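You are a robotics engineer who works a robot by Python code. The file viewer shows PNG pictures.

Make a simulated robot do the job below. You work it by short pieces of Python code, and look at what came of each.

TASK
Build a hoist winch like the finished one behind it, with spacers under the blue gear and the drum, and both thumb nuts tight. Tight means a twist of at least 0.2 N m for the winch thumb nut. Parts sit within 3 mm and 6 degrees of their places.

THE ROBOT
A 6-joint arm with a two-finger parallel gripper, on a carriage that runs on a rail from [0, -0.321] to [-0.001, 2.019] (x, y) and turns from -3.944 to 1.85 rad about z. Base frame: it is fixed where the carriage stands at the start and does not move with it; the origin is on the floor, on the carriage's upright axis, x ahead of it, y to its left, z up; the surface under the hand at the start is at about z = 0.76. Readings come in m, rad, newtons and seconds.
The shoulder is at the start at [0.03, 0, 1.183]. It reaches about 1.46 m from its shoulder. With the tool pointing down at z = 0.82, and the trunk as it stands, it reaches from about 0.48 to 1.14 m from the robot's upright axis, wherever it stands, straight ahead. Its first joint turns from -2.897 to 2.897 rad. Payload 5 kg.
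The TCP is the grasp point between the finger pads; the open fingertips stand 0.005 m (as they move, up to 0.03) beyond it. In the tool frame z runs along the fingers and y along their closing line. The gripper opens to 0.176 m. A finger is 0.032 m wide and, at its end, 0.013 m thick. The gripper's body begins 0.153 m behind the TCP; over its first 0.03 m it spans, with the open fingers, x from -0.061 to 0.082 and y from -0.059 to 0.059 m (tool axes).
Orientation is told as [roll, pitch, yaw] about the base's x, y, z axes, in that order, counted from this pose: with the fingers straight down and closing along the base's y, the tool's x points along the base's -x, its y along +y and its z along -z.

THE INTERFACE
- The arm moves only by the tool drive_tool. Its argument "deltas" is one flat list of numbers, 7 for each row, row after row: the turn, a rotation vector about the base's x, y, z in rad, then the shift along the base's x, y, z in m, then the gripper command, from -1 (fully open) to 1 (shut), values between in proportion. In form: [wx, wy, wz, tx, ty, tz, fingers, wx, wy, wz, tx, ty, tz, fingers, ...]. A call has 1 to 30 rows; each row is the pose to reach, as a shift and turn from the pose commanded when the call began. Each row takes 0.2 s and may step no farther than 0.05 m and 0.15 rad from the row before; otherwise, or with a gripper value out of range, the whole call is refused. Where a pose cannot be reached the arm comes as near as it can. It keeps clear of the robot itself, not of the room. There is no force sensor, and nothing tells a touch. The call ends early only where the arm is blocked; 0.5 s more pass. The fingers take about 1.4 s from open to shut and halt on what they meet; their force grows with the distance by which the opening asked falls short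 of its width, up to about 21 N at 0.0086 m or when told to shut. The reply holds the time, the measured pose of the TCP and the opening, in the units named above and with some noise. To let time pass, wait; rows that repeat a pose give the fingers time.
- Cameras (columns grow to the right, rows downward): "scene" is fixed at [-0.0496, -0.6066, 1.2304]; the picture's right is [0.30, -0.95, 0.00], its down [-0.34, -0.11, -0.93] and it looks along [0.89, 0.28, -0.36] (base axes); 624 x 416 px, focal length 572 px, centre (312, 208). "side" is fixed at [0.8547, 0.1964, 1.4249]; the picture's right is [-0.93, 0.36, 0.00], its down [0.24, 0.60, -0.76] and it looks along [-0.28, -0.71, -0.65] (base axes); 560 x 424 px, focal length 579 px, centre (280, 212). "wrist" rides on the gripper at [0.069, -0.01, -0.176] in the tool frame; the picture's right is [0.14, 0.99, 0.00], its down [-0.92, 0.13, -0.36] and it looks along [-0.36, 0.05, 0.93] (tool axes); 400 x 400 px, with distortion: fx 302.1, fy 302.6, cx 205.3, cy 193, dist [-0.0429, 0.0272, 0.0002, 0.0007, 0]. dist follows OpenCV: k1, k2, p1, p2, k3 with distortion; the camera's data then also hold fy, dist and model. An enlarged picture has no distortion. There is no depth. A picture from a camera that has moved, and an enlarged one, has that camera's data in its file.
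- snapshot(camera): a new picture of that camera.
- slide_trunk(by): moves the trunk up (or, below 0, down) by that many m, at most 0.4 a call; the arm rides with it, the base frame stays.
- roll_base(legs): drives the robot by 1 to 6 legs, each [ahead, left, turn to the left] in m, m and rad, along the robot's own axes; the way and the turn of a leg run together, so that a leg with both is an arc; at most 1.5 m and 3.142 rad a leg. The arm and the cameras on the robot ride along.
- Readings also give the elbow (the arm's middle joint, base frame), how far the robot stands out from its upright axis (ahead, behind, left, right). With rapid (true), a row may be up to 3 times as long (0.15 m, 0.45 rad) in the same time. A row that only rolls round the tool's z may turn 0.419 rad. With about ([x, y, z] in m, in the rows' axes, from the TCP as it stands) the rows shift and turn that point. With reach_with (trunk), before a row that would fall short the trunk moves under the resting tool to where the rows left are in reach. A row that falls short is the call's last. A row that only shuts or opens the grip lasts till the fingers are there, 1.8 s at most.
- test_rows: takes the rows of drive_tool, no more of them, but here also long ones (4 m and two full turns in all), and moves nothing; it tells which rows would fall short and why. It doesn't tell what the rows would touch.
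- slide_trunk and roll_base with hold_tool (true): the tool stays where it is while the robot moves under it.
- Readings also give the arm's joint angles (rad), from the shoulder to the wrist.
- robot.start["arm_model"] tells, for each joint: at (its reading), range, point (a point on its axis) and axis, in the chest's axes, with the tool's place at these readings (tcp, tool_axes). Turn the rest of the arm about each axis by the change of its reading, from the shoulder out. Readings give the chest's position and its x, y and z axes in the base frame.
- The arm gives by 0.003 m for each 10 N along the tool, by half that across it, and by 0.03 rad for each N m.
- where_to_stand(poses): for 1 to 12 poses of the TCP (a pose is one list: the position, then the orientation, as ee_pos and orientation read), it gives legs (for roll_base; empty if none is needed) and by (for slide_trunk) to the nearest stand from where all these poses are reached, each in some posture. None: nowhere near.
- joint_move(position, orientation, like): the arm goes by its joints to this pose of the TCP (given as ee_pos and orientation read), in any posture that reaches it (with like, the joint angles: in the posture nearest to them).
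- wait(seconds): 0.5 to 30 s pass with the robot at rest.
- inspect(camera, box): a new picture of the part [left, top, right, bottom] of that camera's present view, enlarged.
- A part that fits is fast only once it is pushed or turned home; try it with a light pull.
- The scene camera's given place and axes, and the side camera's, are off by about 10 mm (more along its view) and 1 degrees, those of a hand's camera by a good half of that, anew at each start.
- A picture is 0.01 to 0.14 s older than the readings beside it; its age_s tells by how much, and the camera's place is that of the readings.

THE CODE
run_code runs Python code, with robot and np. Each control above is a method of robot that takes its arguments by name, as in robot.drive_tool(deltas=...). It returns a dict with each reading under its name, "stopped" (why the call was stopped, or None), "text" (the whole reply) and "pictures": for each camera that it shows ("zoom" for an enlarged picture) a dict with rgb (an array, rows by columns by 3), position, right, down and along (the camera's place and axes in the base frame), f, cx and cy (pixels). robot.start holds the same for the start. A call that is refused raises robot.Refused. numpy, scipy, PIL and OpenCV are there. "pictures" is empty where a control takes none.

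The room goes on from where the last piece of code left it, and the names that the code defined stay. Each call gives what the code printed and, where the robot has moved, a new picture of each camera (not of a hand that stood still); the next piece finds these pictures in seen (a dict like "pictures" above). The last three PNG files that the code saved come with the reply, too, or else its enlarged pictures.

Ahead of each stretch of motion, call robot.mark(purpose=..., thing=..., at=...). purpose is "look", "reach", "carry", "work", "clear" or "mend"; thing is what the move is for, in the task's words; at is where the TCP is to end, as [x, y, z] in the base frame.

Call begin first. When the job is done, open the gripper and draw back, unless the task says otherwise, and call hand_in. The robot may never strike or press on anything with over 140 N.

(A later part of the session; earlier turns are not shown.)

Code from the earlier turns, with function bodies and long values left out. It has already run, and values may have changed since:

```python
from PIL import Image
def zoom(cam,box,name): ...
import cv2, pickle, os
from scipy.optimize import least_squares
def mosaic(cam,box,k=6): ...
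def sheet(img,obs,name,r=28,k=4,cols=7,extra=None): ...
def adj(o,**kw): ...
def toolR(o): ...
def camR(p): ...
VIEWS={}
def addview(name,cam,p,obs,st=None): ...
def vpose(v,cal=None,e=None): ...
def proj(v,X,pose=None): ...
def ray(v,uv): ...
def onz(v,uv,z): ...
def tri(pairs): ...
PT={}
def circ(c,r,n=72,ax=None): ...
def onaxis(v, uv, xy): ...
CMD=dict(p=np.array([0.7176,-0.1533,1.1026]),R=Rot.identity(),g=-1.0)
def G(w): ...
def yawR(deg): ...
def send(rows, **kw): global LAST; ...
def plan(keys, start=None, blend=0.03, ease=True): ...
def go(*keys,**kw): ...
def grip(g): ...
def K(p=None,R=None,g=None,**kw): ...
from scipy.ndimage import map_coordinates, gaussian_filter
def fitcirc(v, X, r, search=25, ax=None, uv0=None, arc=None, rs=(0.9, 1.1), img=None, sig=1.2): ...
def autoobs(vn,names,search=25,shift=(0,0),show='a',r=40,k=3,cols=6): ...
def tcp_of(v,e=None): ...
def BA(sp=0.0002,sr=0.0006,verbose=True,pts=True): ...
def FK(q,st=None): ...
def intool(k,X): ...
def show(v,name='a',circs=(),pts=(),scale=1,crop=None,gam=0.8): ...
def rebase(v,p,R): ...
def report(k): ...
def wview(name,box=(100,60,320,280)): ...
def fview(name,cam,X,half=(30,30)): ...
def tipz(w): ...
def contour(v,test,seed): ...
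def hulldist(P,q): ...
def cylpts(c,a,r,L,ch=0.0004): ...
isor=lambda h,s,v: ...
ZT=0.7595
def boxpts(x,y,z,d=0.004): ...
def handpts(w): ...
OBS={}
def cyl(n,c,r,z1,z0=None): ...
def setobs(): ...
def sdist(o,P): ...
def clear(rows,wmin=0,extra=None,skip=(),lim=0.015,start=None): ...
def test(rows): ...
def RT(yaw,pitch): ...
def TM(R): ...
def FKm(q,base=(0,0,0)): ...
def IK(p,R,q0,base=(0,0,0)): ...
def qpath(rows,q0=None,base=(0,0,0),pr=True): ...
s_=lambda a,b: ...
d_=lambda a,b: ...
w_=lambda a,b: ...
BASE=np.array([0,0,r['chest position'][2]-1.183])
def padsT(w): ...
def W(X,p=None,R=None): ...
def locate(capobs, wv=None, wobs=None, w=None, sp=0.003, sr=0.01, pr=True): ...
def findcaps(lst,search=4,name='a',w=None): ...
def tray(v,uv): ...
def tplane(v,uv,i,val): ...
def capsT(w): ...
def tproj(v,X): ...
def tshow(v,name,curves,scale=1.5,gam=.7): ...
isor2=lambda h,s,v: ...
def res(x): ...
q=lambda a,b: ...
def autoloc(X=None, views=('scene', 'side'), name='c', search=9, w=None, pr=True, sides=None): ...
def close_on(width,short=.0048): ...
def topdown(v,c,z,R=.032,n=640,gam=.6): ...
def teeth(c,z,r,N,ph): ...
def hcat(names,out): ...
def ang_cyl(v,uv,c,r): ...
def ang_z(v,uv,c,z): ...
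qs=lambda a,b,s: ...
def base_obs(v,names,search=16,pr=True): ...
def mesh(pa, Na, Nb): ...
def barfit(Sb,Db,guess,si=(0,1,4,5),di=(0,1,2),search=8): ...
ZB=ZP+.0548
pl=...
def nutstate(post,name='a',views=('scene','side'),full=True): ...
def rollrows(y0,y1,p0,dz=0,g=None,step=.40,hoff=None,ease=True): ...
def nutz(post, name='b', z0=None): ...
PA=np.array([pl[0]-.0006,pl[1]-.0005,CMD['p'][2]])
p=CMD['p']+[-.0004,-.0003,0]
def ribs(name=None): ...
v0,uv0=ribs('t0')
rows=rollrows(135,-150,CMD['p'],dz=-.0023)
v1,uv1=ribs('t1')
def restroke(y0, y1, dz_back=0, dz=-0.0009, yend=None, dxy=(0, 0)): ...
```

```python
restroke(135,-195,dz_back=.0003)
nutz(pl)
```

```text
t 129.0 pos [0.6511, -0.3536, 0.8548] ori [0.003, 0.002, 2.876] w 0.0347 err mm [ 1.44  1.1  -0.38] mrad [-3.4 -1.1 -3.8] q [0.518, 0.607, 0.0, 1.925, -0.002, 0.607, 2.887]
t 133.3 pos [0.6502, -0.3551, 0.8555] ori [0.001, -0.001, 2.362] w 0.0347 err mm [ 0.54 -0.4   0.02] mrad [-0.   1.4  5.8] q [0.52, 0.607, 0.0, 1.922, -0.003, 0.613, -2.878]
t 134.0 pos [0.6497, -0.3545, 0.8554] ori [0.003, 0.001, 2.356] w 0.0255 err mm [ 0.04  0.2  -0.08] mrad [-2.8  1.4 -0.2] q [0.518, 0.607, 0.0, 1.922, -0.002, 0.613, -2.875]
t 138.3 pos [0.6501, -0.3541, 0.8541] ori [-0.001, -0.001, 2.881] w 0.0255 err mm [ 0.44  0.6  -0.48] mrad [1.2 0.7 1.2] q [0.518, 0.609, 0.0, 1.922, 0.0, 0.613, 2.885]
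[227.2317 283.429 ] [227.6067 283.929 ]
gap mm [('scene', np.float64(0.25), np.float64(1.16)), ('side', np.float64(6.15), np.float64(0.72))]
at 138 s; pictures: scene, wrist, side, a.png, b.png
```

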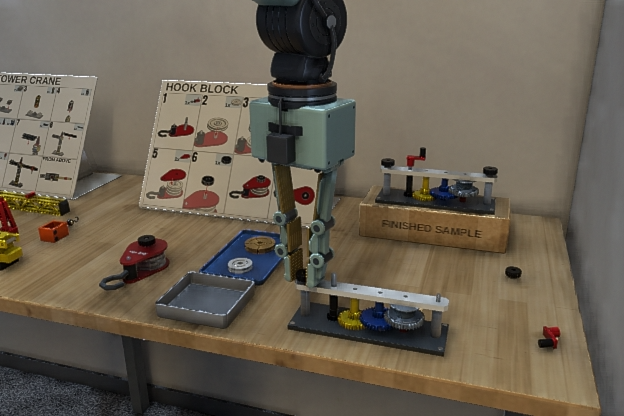

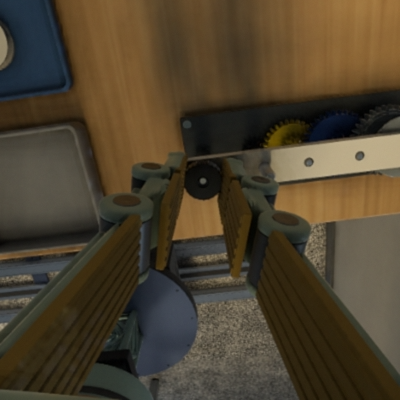

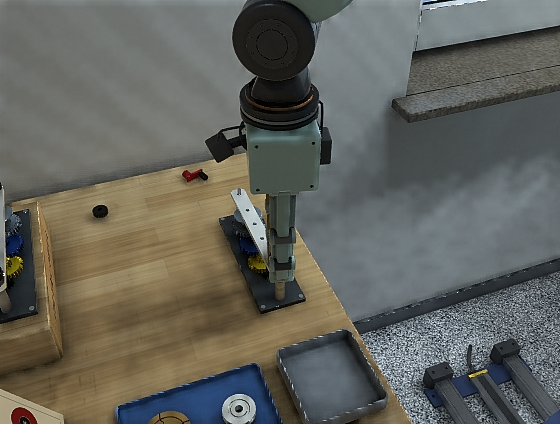

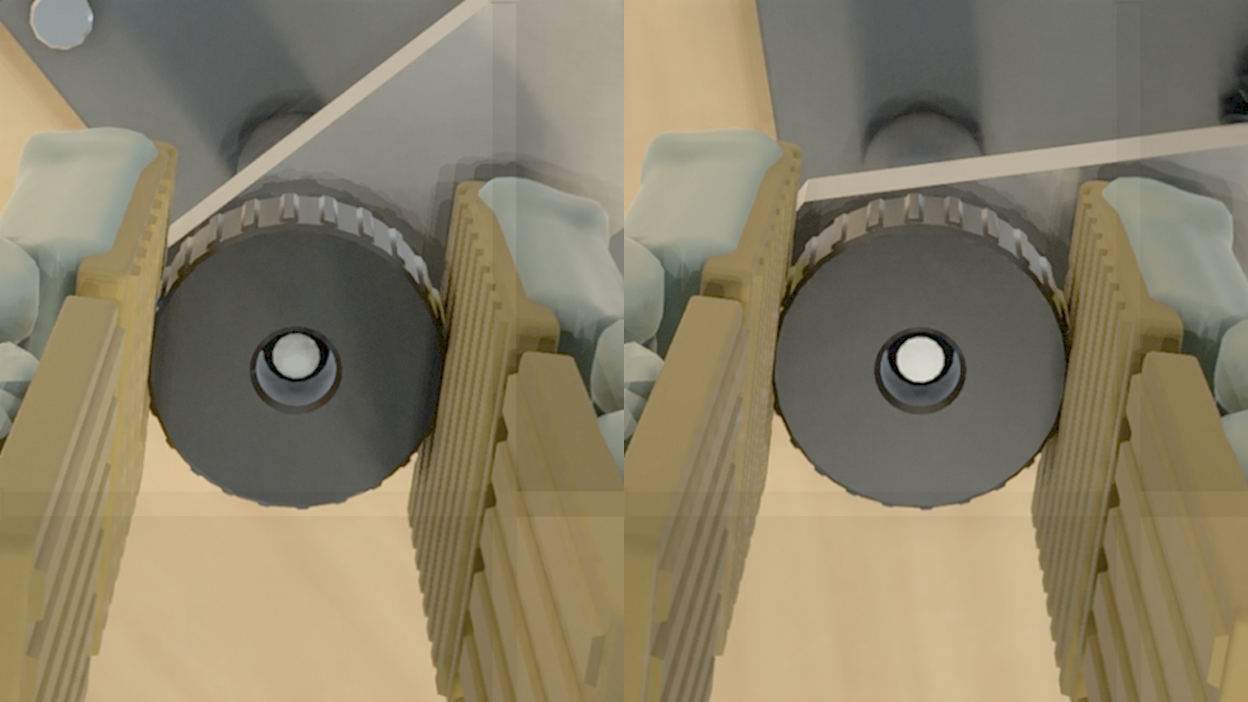

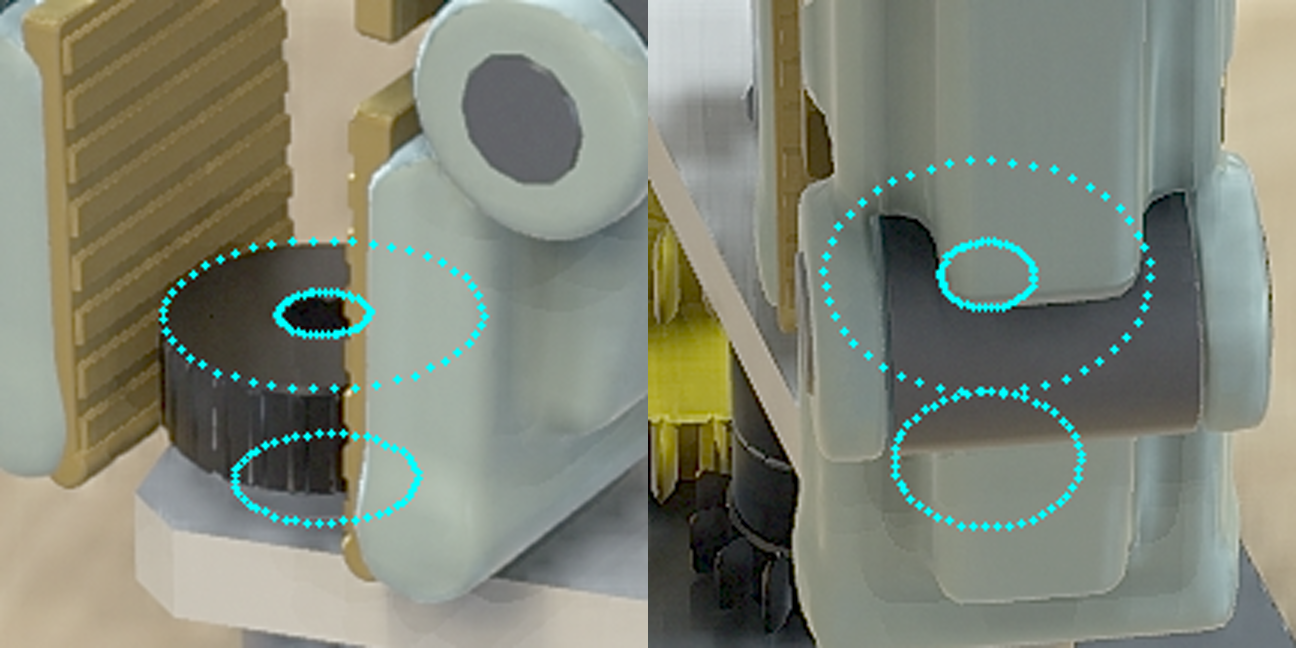

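```python
restroke(135,-195,dz_back=0,yend=38)
nutz(pl)
```

```text
t 139.1 pos [0.6502, -0.354, 0.8542] ori [-0.001, -0.001, 2.879] w 0.0346 err mm [ 0.54  0.7  -0.38] mrad [ 1.2  0.7 -0.8] q [0.518, 0.609, 0.0, 1.922, -0.002, 0.613, 2.887]
t 143.5 pos [0.6497, -0.3536, 0.8533] ori [0.0, -0.001, 2.361] w 0.0346 err mm [ 0.04  1.1  -1.28] mrad [0.7 0.7 4.8] q [0.52, 0.609, 0.0, 1.923, 0.0, 0.611, -2.88]
t 144.0 pos [0.6502, -0.3533, 0.8531] ori [-0.001, -0.001, 2.361] w 0.0261 err mm [ 0.54  1.4  -1.48] mrad [1.4 0.  4.8] q [0.52, 0.609, 0.0, 1.923, 0.003, 0.609, -2.882]
t 145.6 pos [0.6539, -0.3535, 0.8537] ori [0.0, -0.003, 0.667] w 0.0261 err mm [ 4.24  1.2  -0.61] mrad [ 1.9 -2.4  3.8] q [0.52, 0.609, 0.0, 1.923, 0.007, 0.607, -1.192]
[228.1067 277.554 ] [227.8567 278.554 ]
gap mm [('scene', np.float64(-0.0), np.float64(1.51)), ('side', np.float64(-0.35), np.float64(1.15))]
at 146 s; pictures: scene, wrist, side, a.png, b.png
```

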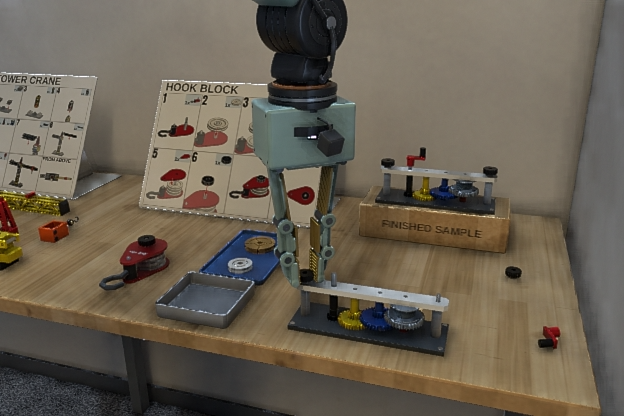

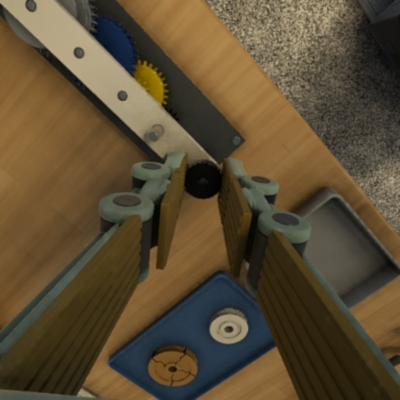

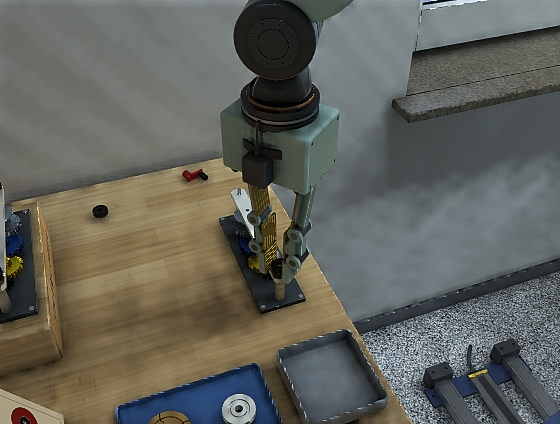

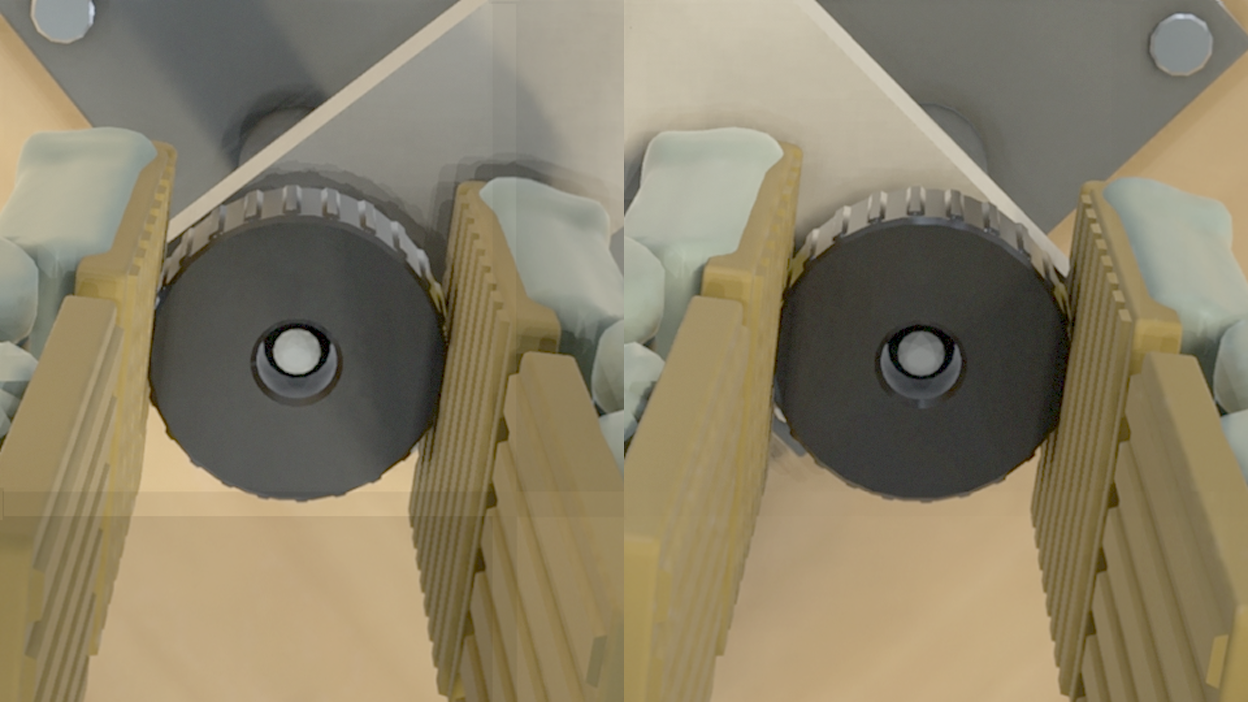

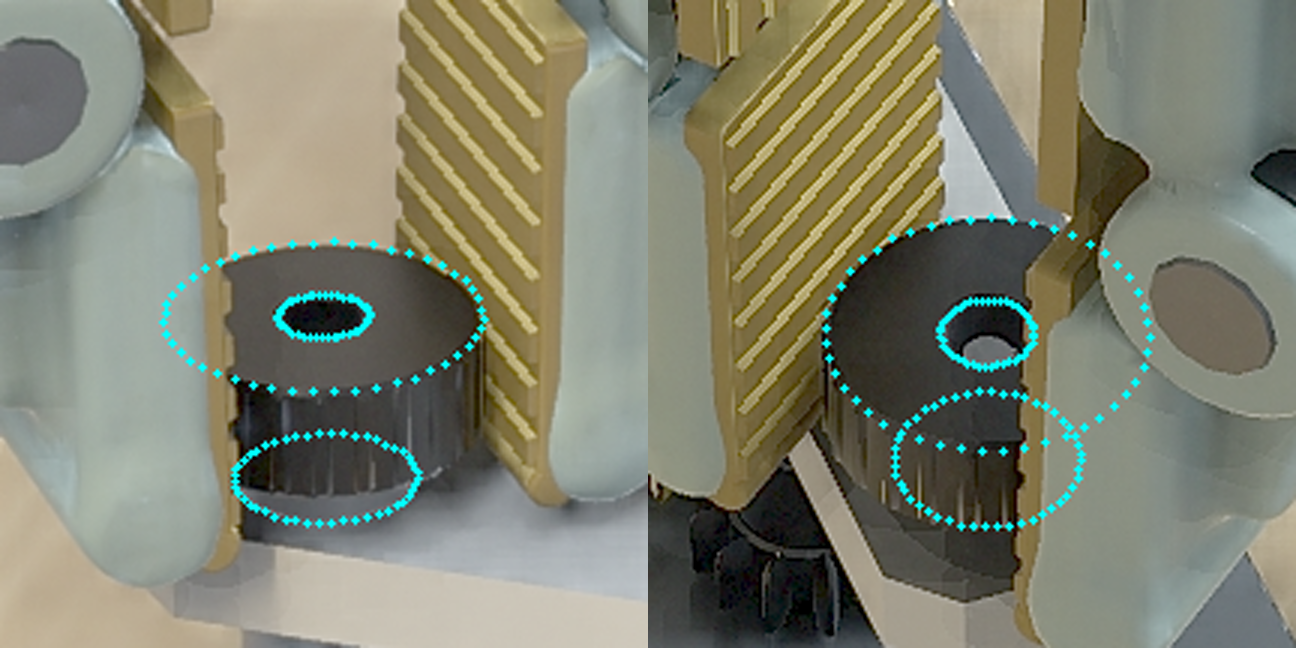

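```python
def ribphase(v,uv):
    # angle of the knurl in the hand's frame, modulo 15 degrees
    c=tplane(v,uv,2,.0185); a=np.radians(np.arange(-40,40,.25)); out=0
    g=v['rgb'].astype(np.float32).mean(-1); prof=0
    for dz in (.003,.005,.007):
        P=c+np.stack([.0131*np.cos(a),.0131*np.sin(a),np.full_like(a,dz)],1); prof=prof+map_coordinates(g,tproj(v,P)[:,::-1].T,order=1)
    d=np.abs(np.gradient(gaussian_filter(prof,1.5))); z=(d*np.hanning(len(a))*np.exp(24j*a)).sum()
    return round(np.degrees(np.angle(z))/24%15,1)
def turn(y0,y1,step=.3):
    a=ribs('t0'); r=send(rollrows(y0,y1,CMD['p'],dz=-.0002*(y0-y1)/72,step=step)); b=ribs('t1'); hcat(['t0','t1'],'a'); print('knurl',ribphase(*a),'->',ribphase(*b),a[1],b[1])
turn(38,-29)
```

```text
t 147.1 pos [0.6519, -0.3558, 0.8539] ori [0.004, -0.009, -0.505] w 0.0261 err mm [ 2.24 -1.1  -0.22] mrad [-0.9 -9.8  1.2] q [0.52, 0.609, 0.0, 1.927, 0.007, 0.599, -0.021]
knurl 4.8 -> 4.6 [227.8567 278.554 ] [227.8567 282.679 ]
at 147 s; pictures: scene, wrist, side, a.png
```

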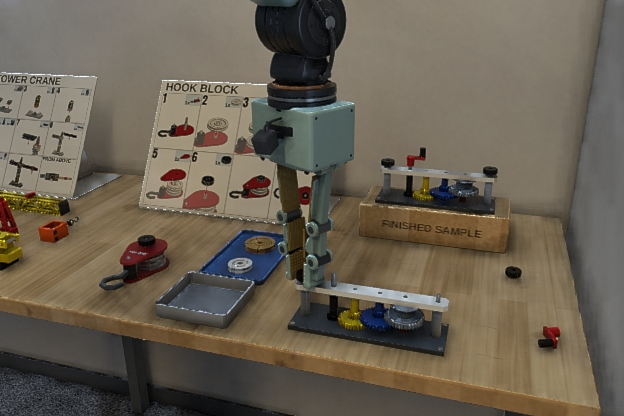

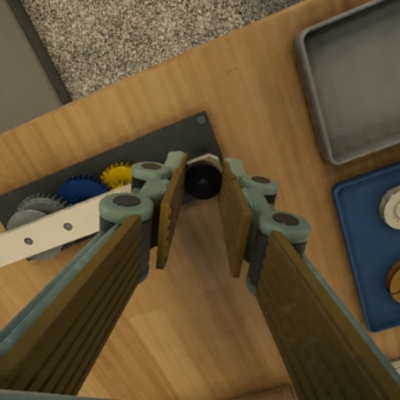

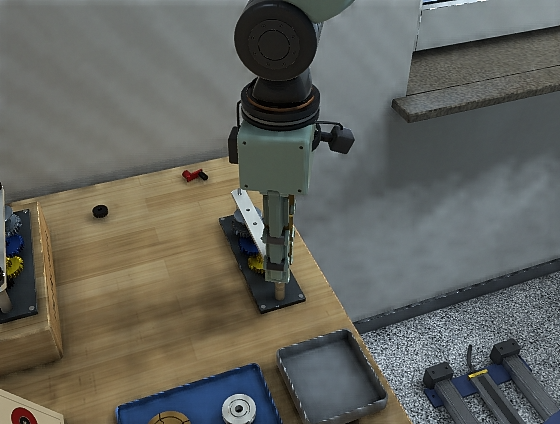

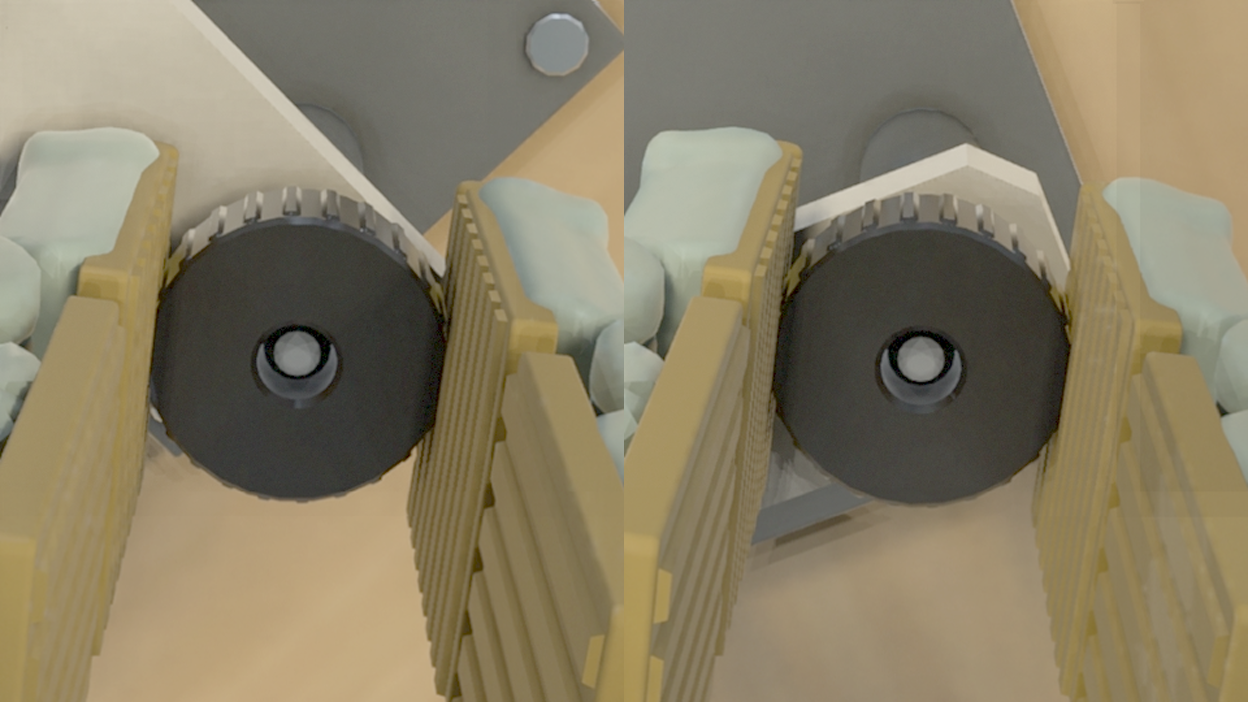

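```python
turn(-29,-51,step=.15)
```

```text
t 148.2 pos [0.6501, -0.3533, 0.8526] ori [0.0, 0.005, -0.882] w 0.0257 err mm [ 0.44  1.4  -1.46] mrad [3.9 3.2 8.1] q [0.52, 0.611, 0.0, 1.92, 0.003, 0.614, 0.36]
knurl 4.6 -> 3.2 [227.8567 282.679 ] [225.1067 297.054 ]
at 148 s; pictures: scene, wrist, side, a.png
```

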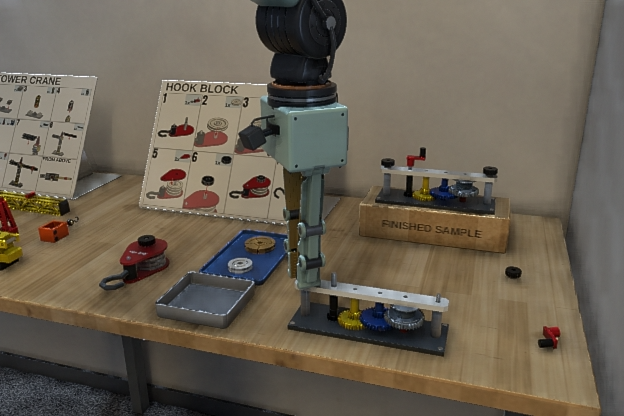

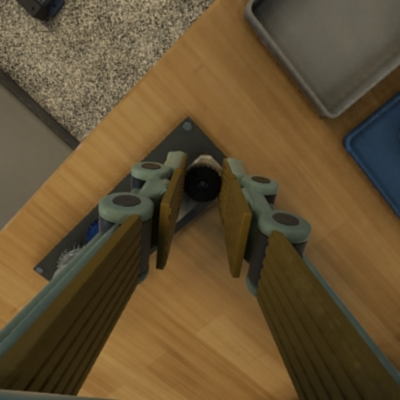

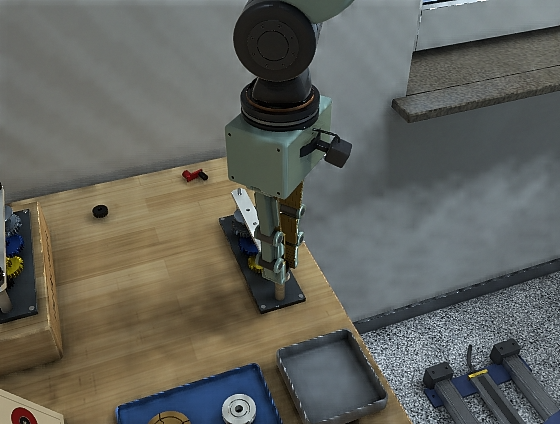

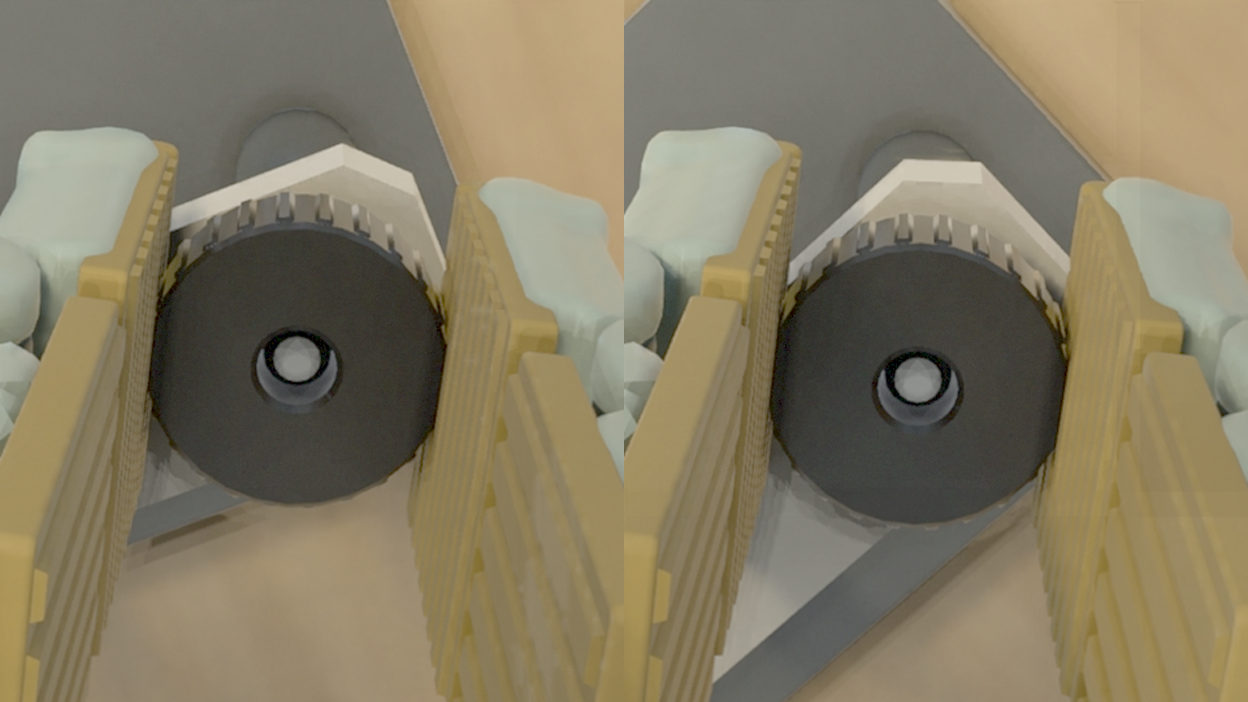

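```python
def ribs(name=None):
    v=wview('Wr',(165,135,245,225)); uv,rr,sc,E=fitcirc(v,W([0,0,.0175]),.013,30,rs=(.95,1.06))
    if name: tshow(v,name,[],scale=1.3,gam=.45)
    return v,uv
turn(-51,-73.5,step=.15)
```

```text
t 149.3 pos [0.6505, -0.3535, 0.8525] ori [0.001, 0.004, -1.278] w 0.0259 err mm [ 0.84  1.2  -1.5 ] mrad [4.1 0.2 4.8] q [0.52, 0.611, 0.0, 1.923, 0.005, 0.609, 0.754]
knurl 3.2 -> 2.7 [225.1067 297.054 ] [226.8567 293.929 ]
at 149 s; pictures: scene, wrist, side, a.png
```

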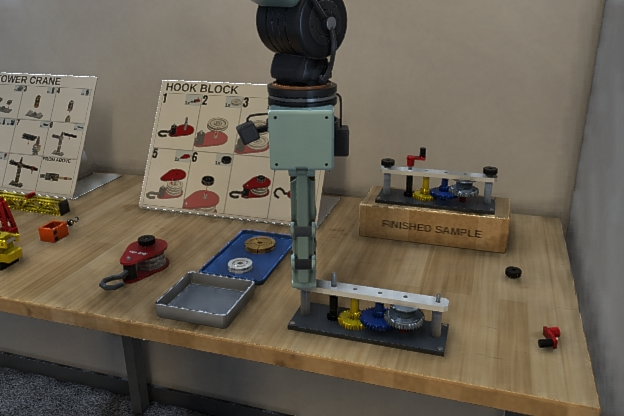

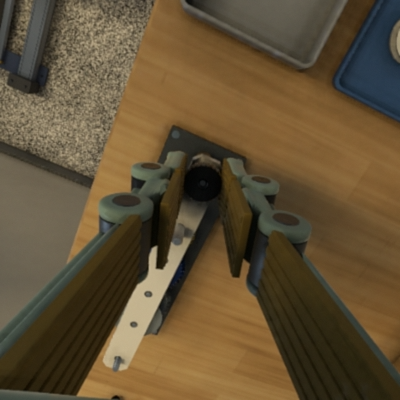

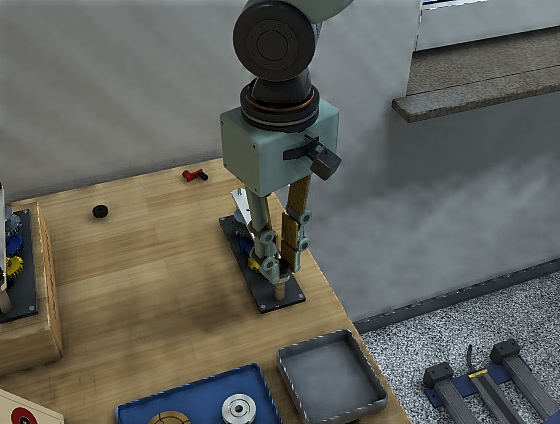

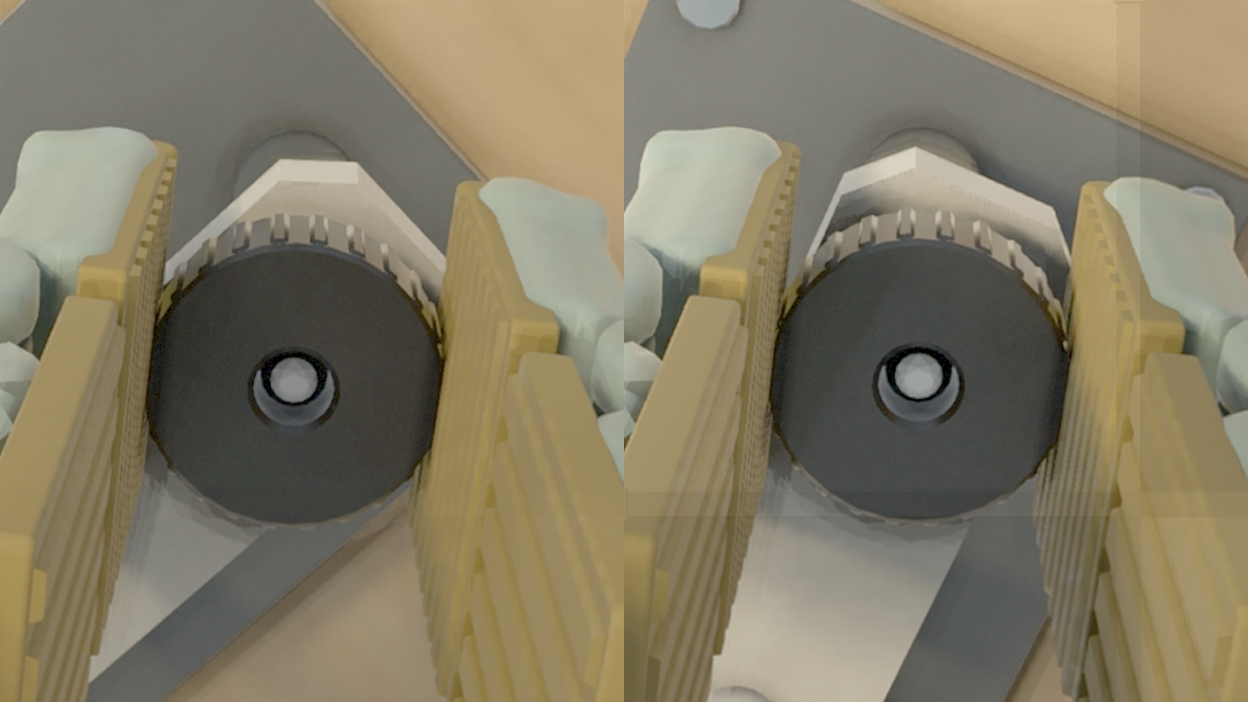

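```python
turn(-73.5,-126,step=.2)
nutz(pl)
```

```text
t 150.9 pos [0.6524, -0.3555, 0.8529] ori [0.003, 0.002, -2.196] w 0.0256 err mm [ 2.74 -0.8  -0.96] mrad [-0.1 -3.6  3.1] q [0.52, 0.609, 0.0, 1.925, 0.002, 0.604, 1.674]
knurl 2.6 -> 14.6 [226.8567 293.929 ] [227.1067 286.679 ]
gap mm [('scene', np.float64(-0.2), np.float64(1.09)), ('side', np.float64(-0.2), np.float64(1.21))]
at 151 s; pictures: scene, wrist, side, a.png, b.png
```

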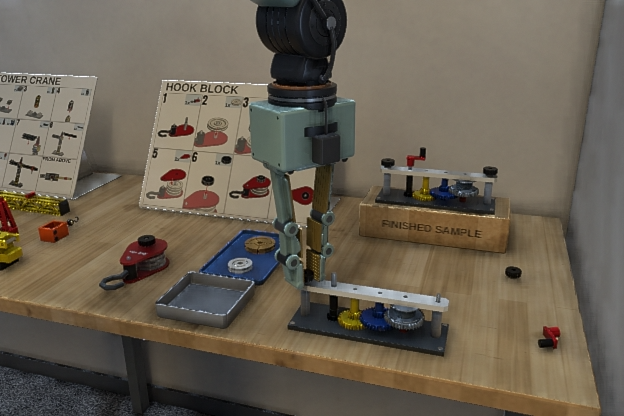

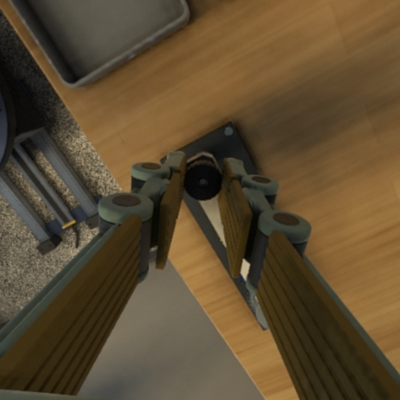

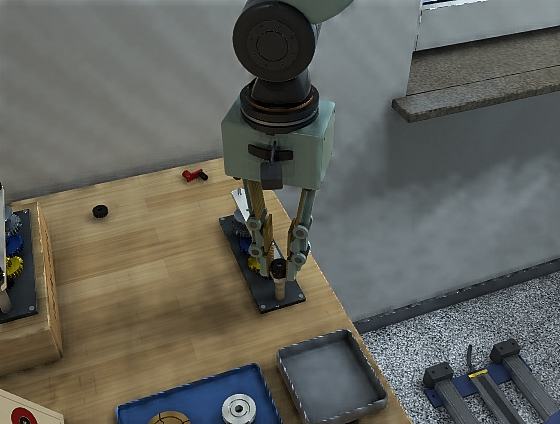

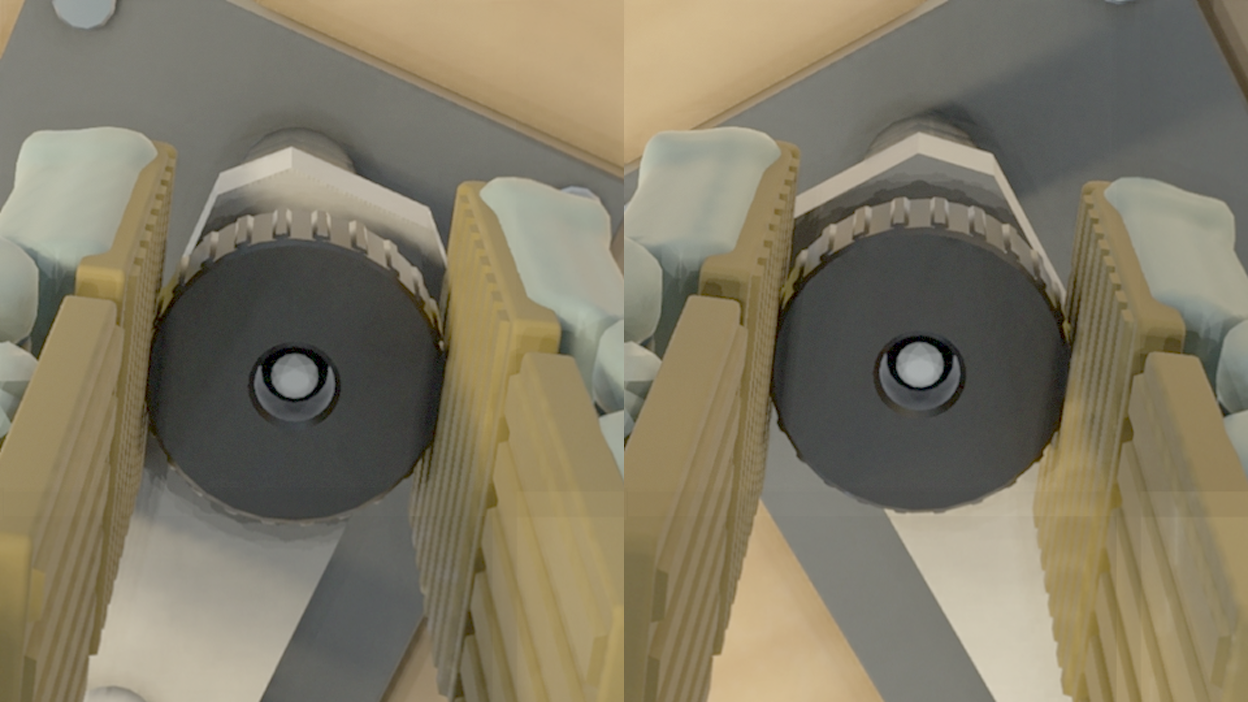

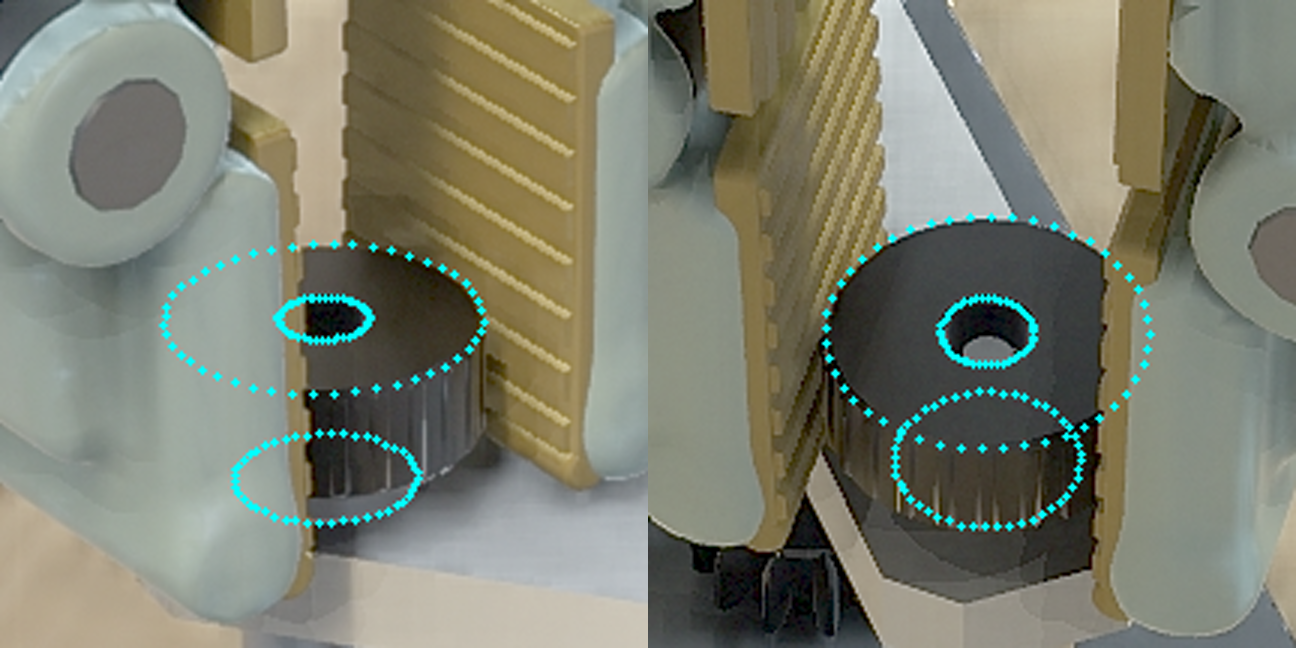

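```python
def unwrap(cam,post,zs=np.arange(.0065,.0135,.0001),half=60):
    v=fview('tu',cam,[*post[:2],ZB+.010],(16,16)); pos,_=vpose(v); a0=np.arctan2(pos[1]-post[1],pos[0]-post[0]); a=a0+np.radians(np.arange(-half,half,.125))
    P=np.stack(np.broadcast_arrays(post[0]+.0131*np.cos(a)[None],post[1]+.0131*np.sin(a)[None],(ZB+zs[::-1])[:,None]),-1); uv=proj(v,P).astype(np.float32)
    return (255*(cv2.remap(v['rgb'],uv[...,0],uv[...,1],cv2.INTER_CUBIC)/255.)**.45).astype(np.uint8)
U0=[unwrap(c,pl) for c in ('side','scene')]
turn(-126,-132,step=.1)
U1=[unwrap(c,pl) for c in ('side','scene')]
Image.fromarray(np.vstack([U0[0],U1[0],np.zeros((10,960,3),np.uint8),U0[1],U1[1]])).save('b.png')
```

```text
t 151.7 pos [0.6523, -0.3555, 0.8528] ori [0.003, 0.005, -2.3] w 0.0256 err mm [ 2.64 -0.8  -1.04] mrad [ 1.7 -5.6  3.8] q [0.52, 0.609, 0.0, 1.927, 0.005, 0.602, 1.773]
knurl 14.8 -> 8.6 [227.1067 286.679 ] [227.9817 286.929 ]
at 152 s; pictures: scene, wrist, side, a.png, b.png
```

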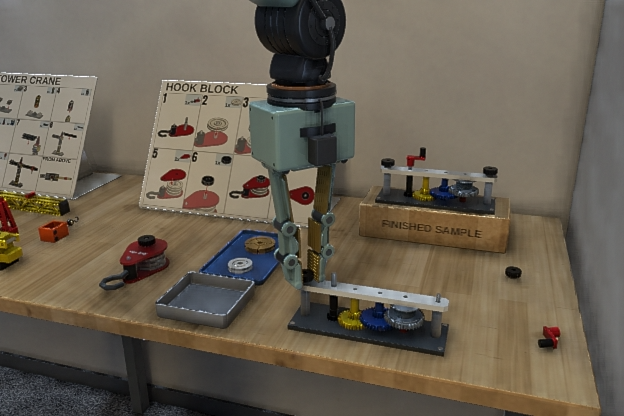

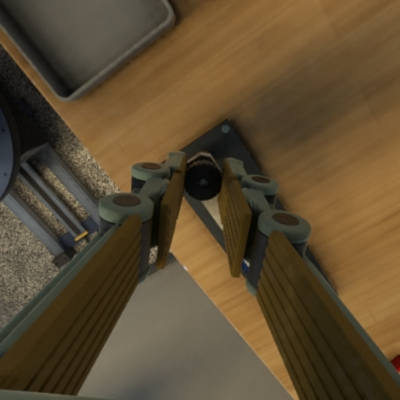

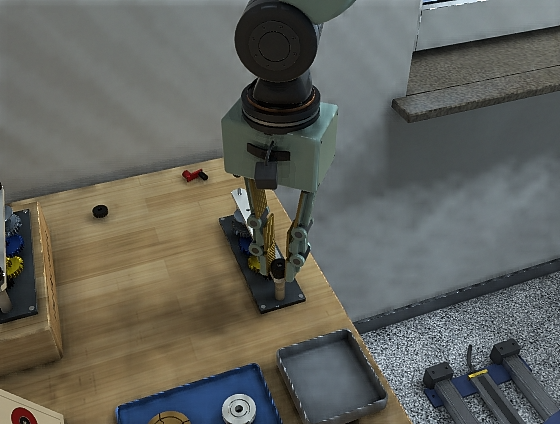

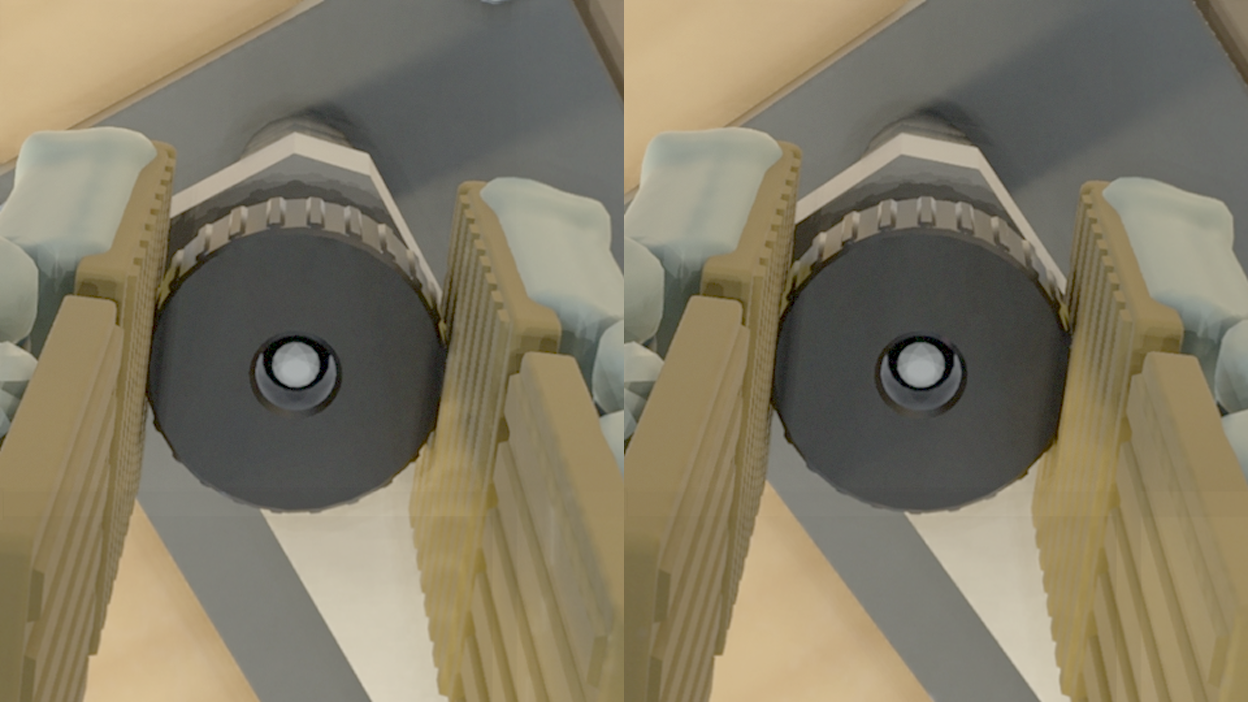

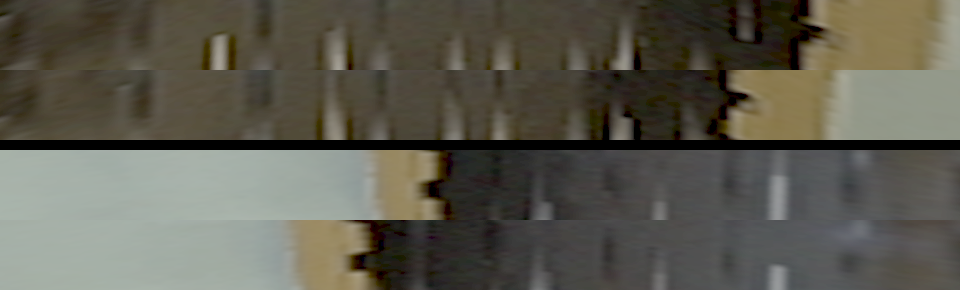

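```python
def handyaw(name='Wy',names=('rNL','rFL'),box=(60,60,345,260)):
    v=wview(name,box); return v
def relrot(va,vb,z=ZT):
    # turn of the hand about the vertical between two hand pictures, from the table's grain and the base
    ga=cv2.cvtColor(va['rgb'],cv2.COLOR_RGB2GRAY); gb=cv2.cvtColor(vb['rgb'],cv2.COLOR_RGB2GRAY)
    ga=cv2.GaussianBlur(ga,(0,0),1.5); gb=cv2.GaussianBlur(gb,(0,0),1.5)
    m=np.full(ga.shape,255,np.uint8); H=tproj(va,handpts(.04)[::1][handpts(.04)[:,2]>-.12]); 
    for q in H: 
        if abs(q[0])<5000 and abs(q[1])<5000: cv2.circle(m,(int(q[0]),int(q[1])),70,0,-1)
    p0=cv2.goodFeaturesToTrack(ga,300,.003,15,mask=m,blockSize=9); p1,st,er=cv2.calcOpticalFlowPyrLK(ga,gb,p0,None,winSize=(41,41),maxLevel=3)
    k=st[:,0]==1; A=np.array([tplane(va,q,2,.08)[:2] for q in p0[k,0]]); B=np.array([tplane(vb,q,2,.08)[:2] for q in p1[k,0]])
    s=least_squares(lambda x:((A*(1+x[3])+np.c_[-A[:,1],A[:,0]]*x[2]+x[:2]-B)*1e4).ravel(),np.zeros(4),loss='cauchy',f_scale=.3,x_scale=1e-3)
    return s.x[2],k.sum(),np.median(np.abs(s.fun))/10
turn(-132,-162,step=.15)
U2=[unwrap(c,pl) for c in ('side','scene')]
Ya=handyaw('Ya')
robot.mark(purpose='clear',thing='first thumb nut',at=[float(x) for x in CMD['p']+[0,0,.03]])
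r=grip(G(.038))
Yb=handyaw('Yb'); print('spring-back',relrot(Ya,Yb))
U3=[unwrap(c,pl) for c in ('side','scene')]
Image.fromarray(np.vstack([U1[0],U2[0],U3[0],np.zeros((10,960,3),np.uint8),U1[1],U2[1],U3[1]])).save('b.png')
```

```text
t 152.9 pos [0.6495, -0.3556, 0.8531] ori [-0.005, 0.0, -2.82] w 0.026 err mm [-0.16 -0.9  -0.66] mrad [4.7 1.6 7.4] q [0.522, 0.613, 0.0, 1.922, 0.003, 0.613, 2.295]
knurl 8.6 -> 11.6 [228.1067 286.929 ] [227.8567 279.304 ]
t 153.8 pos [0.6495, -0.3551, 0.8533] ori [-0.002, -0.001, -2.827] w 0.0375 err mm [-0.16 -0.4  -0.46] mrad [1.6 1.6 0.4] q [0.52, 0.611, 0.0, 1.923, 0.0, 0.609, 2.307]
spring-back (np.float64(-0.01984303272597692), np.int64(244), np.float64(0.31433682547769826))
at 154 s; pictures: scene, wrist, side, a.png, b.png
```

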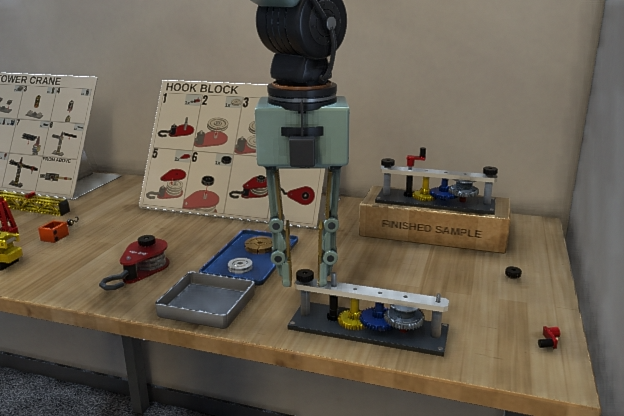

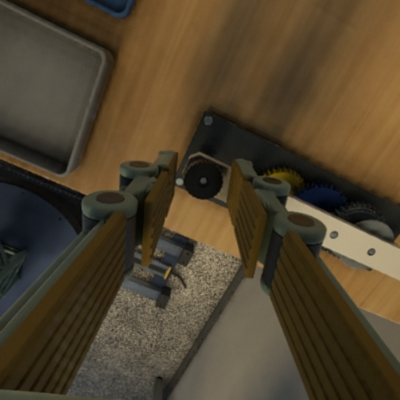

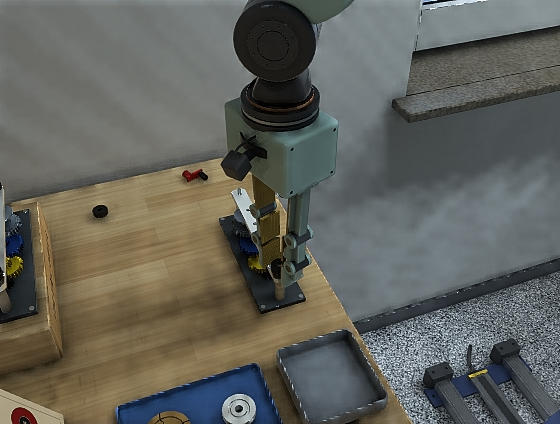

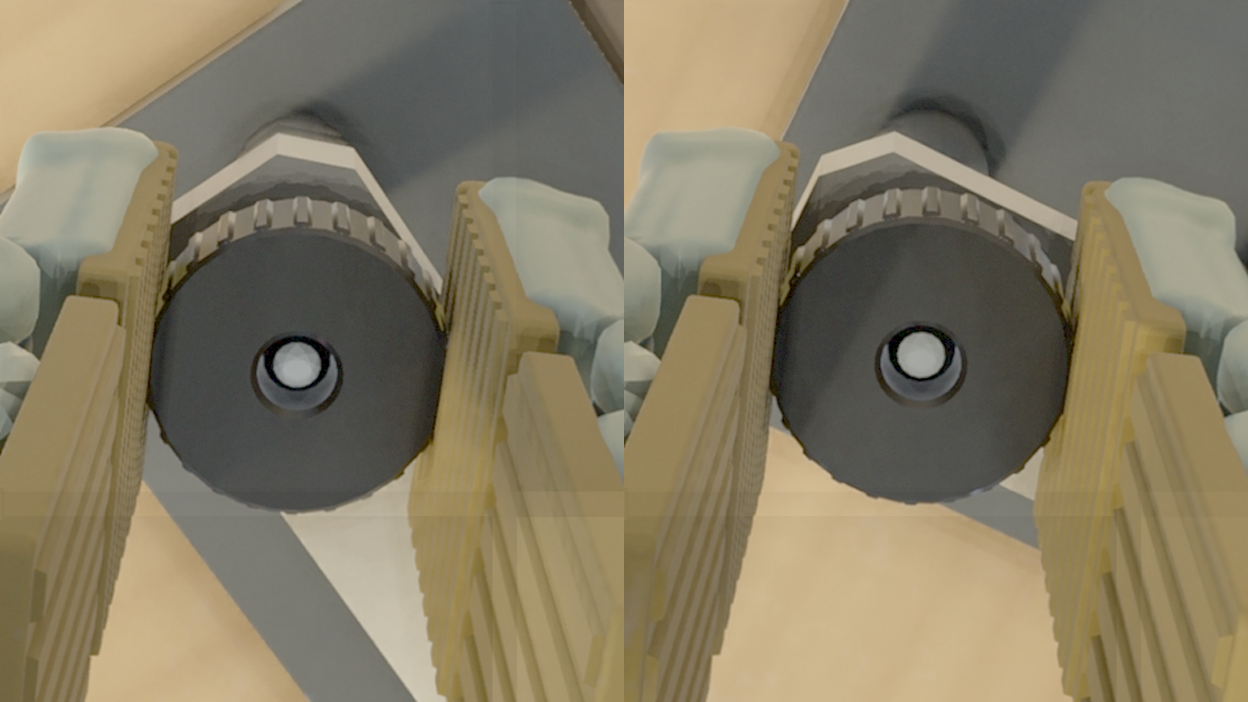

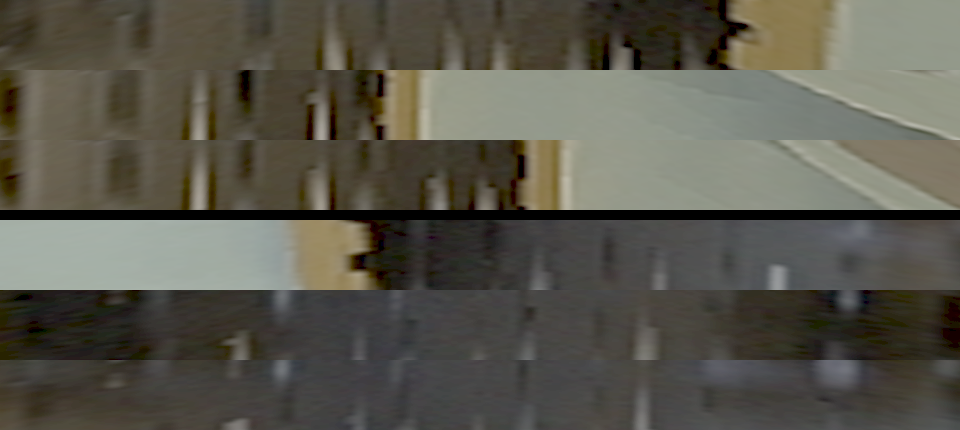

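```python
addview('side0','side',robot.start['pictures']['side'],{}); addview('scene0','scene',robot.start['pictures']['scene'],{})
print(onz(VIEWS['side0'],(360,333),0),onz(VIEWS['side0'],(555,288),0))
vv=mosaic('side',[400,270,500,345]); addview('wl','side',vv,{}); Image.fromarray(vv['rgb']).save('a.png')
OBS['wall']=('b',np.array([0,-1.2,0]),np.array([1.3,-.76,2.]))
cyl('nutL',pl,.0134,ZB+.015)
nb=PT['nutB']; p=CMD['p'].copy(); ERR=np.array([0,.001,-.0007])
rows=plan([K([p[0],p[1],.886],yawR(-155),G(.040),v=.02,b=.01),K([.76,-.5,.89],yawR(-95),b=.04,w=.145),K(np.array([nb[0],nb[1],.86])-ERR,yawR(-30),b=.025,w=.145),K(np.array([nb[0],nb[1],ZT+.015+.006+.030])-ERR,yawR(-10),v=.018,w=.145)])
clear(rows,lim=.04); Q=qpath(rows,base=BASE); test(rows)
```

```text
[ 0.2335 -0.7604  0.    ] [-0.4522 -0.6976  0.    ]
21 rows; clearance mm {'p1': (36.8, 0), 'postL': (17.2, 0), 'postLt': (15.7, 0), 'nutB': (9.1, 20), 'table': (21.9, 20), 'shaft': (3.5, 1), 'sleeve': (13.9, 0), 'yellow': (35.8, 0), 'bar': (4.9, 0), 'wall': (30.2, 17), 'nutL': (5.3, 0)}
end [ 0.66  1.15  0.    0.77 -0.    1.22 -0.48] min [ 0.52  0.58  0.    0.75 -0.    0.62 -0.48] max [0.66 1.15 0.   1.92 0.   1.26 2.27] step 0.15
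every row is in reach
at 154 s; pictures: scene, wrist, side, a.png
```

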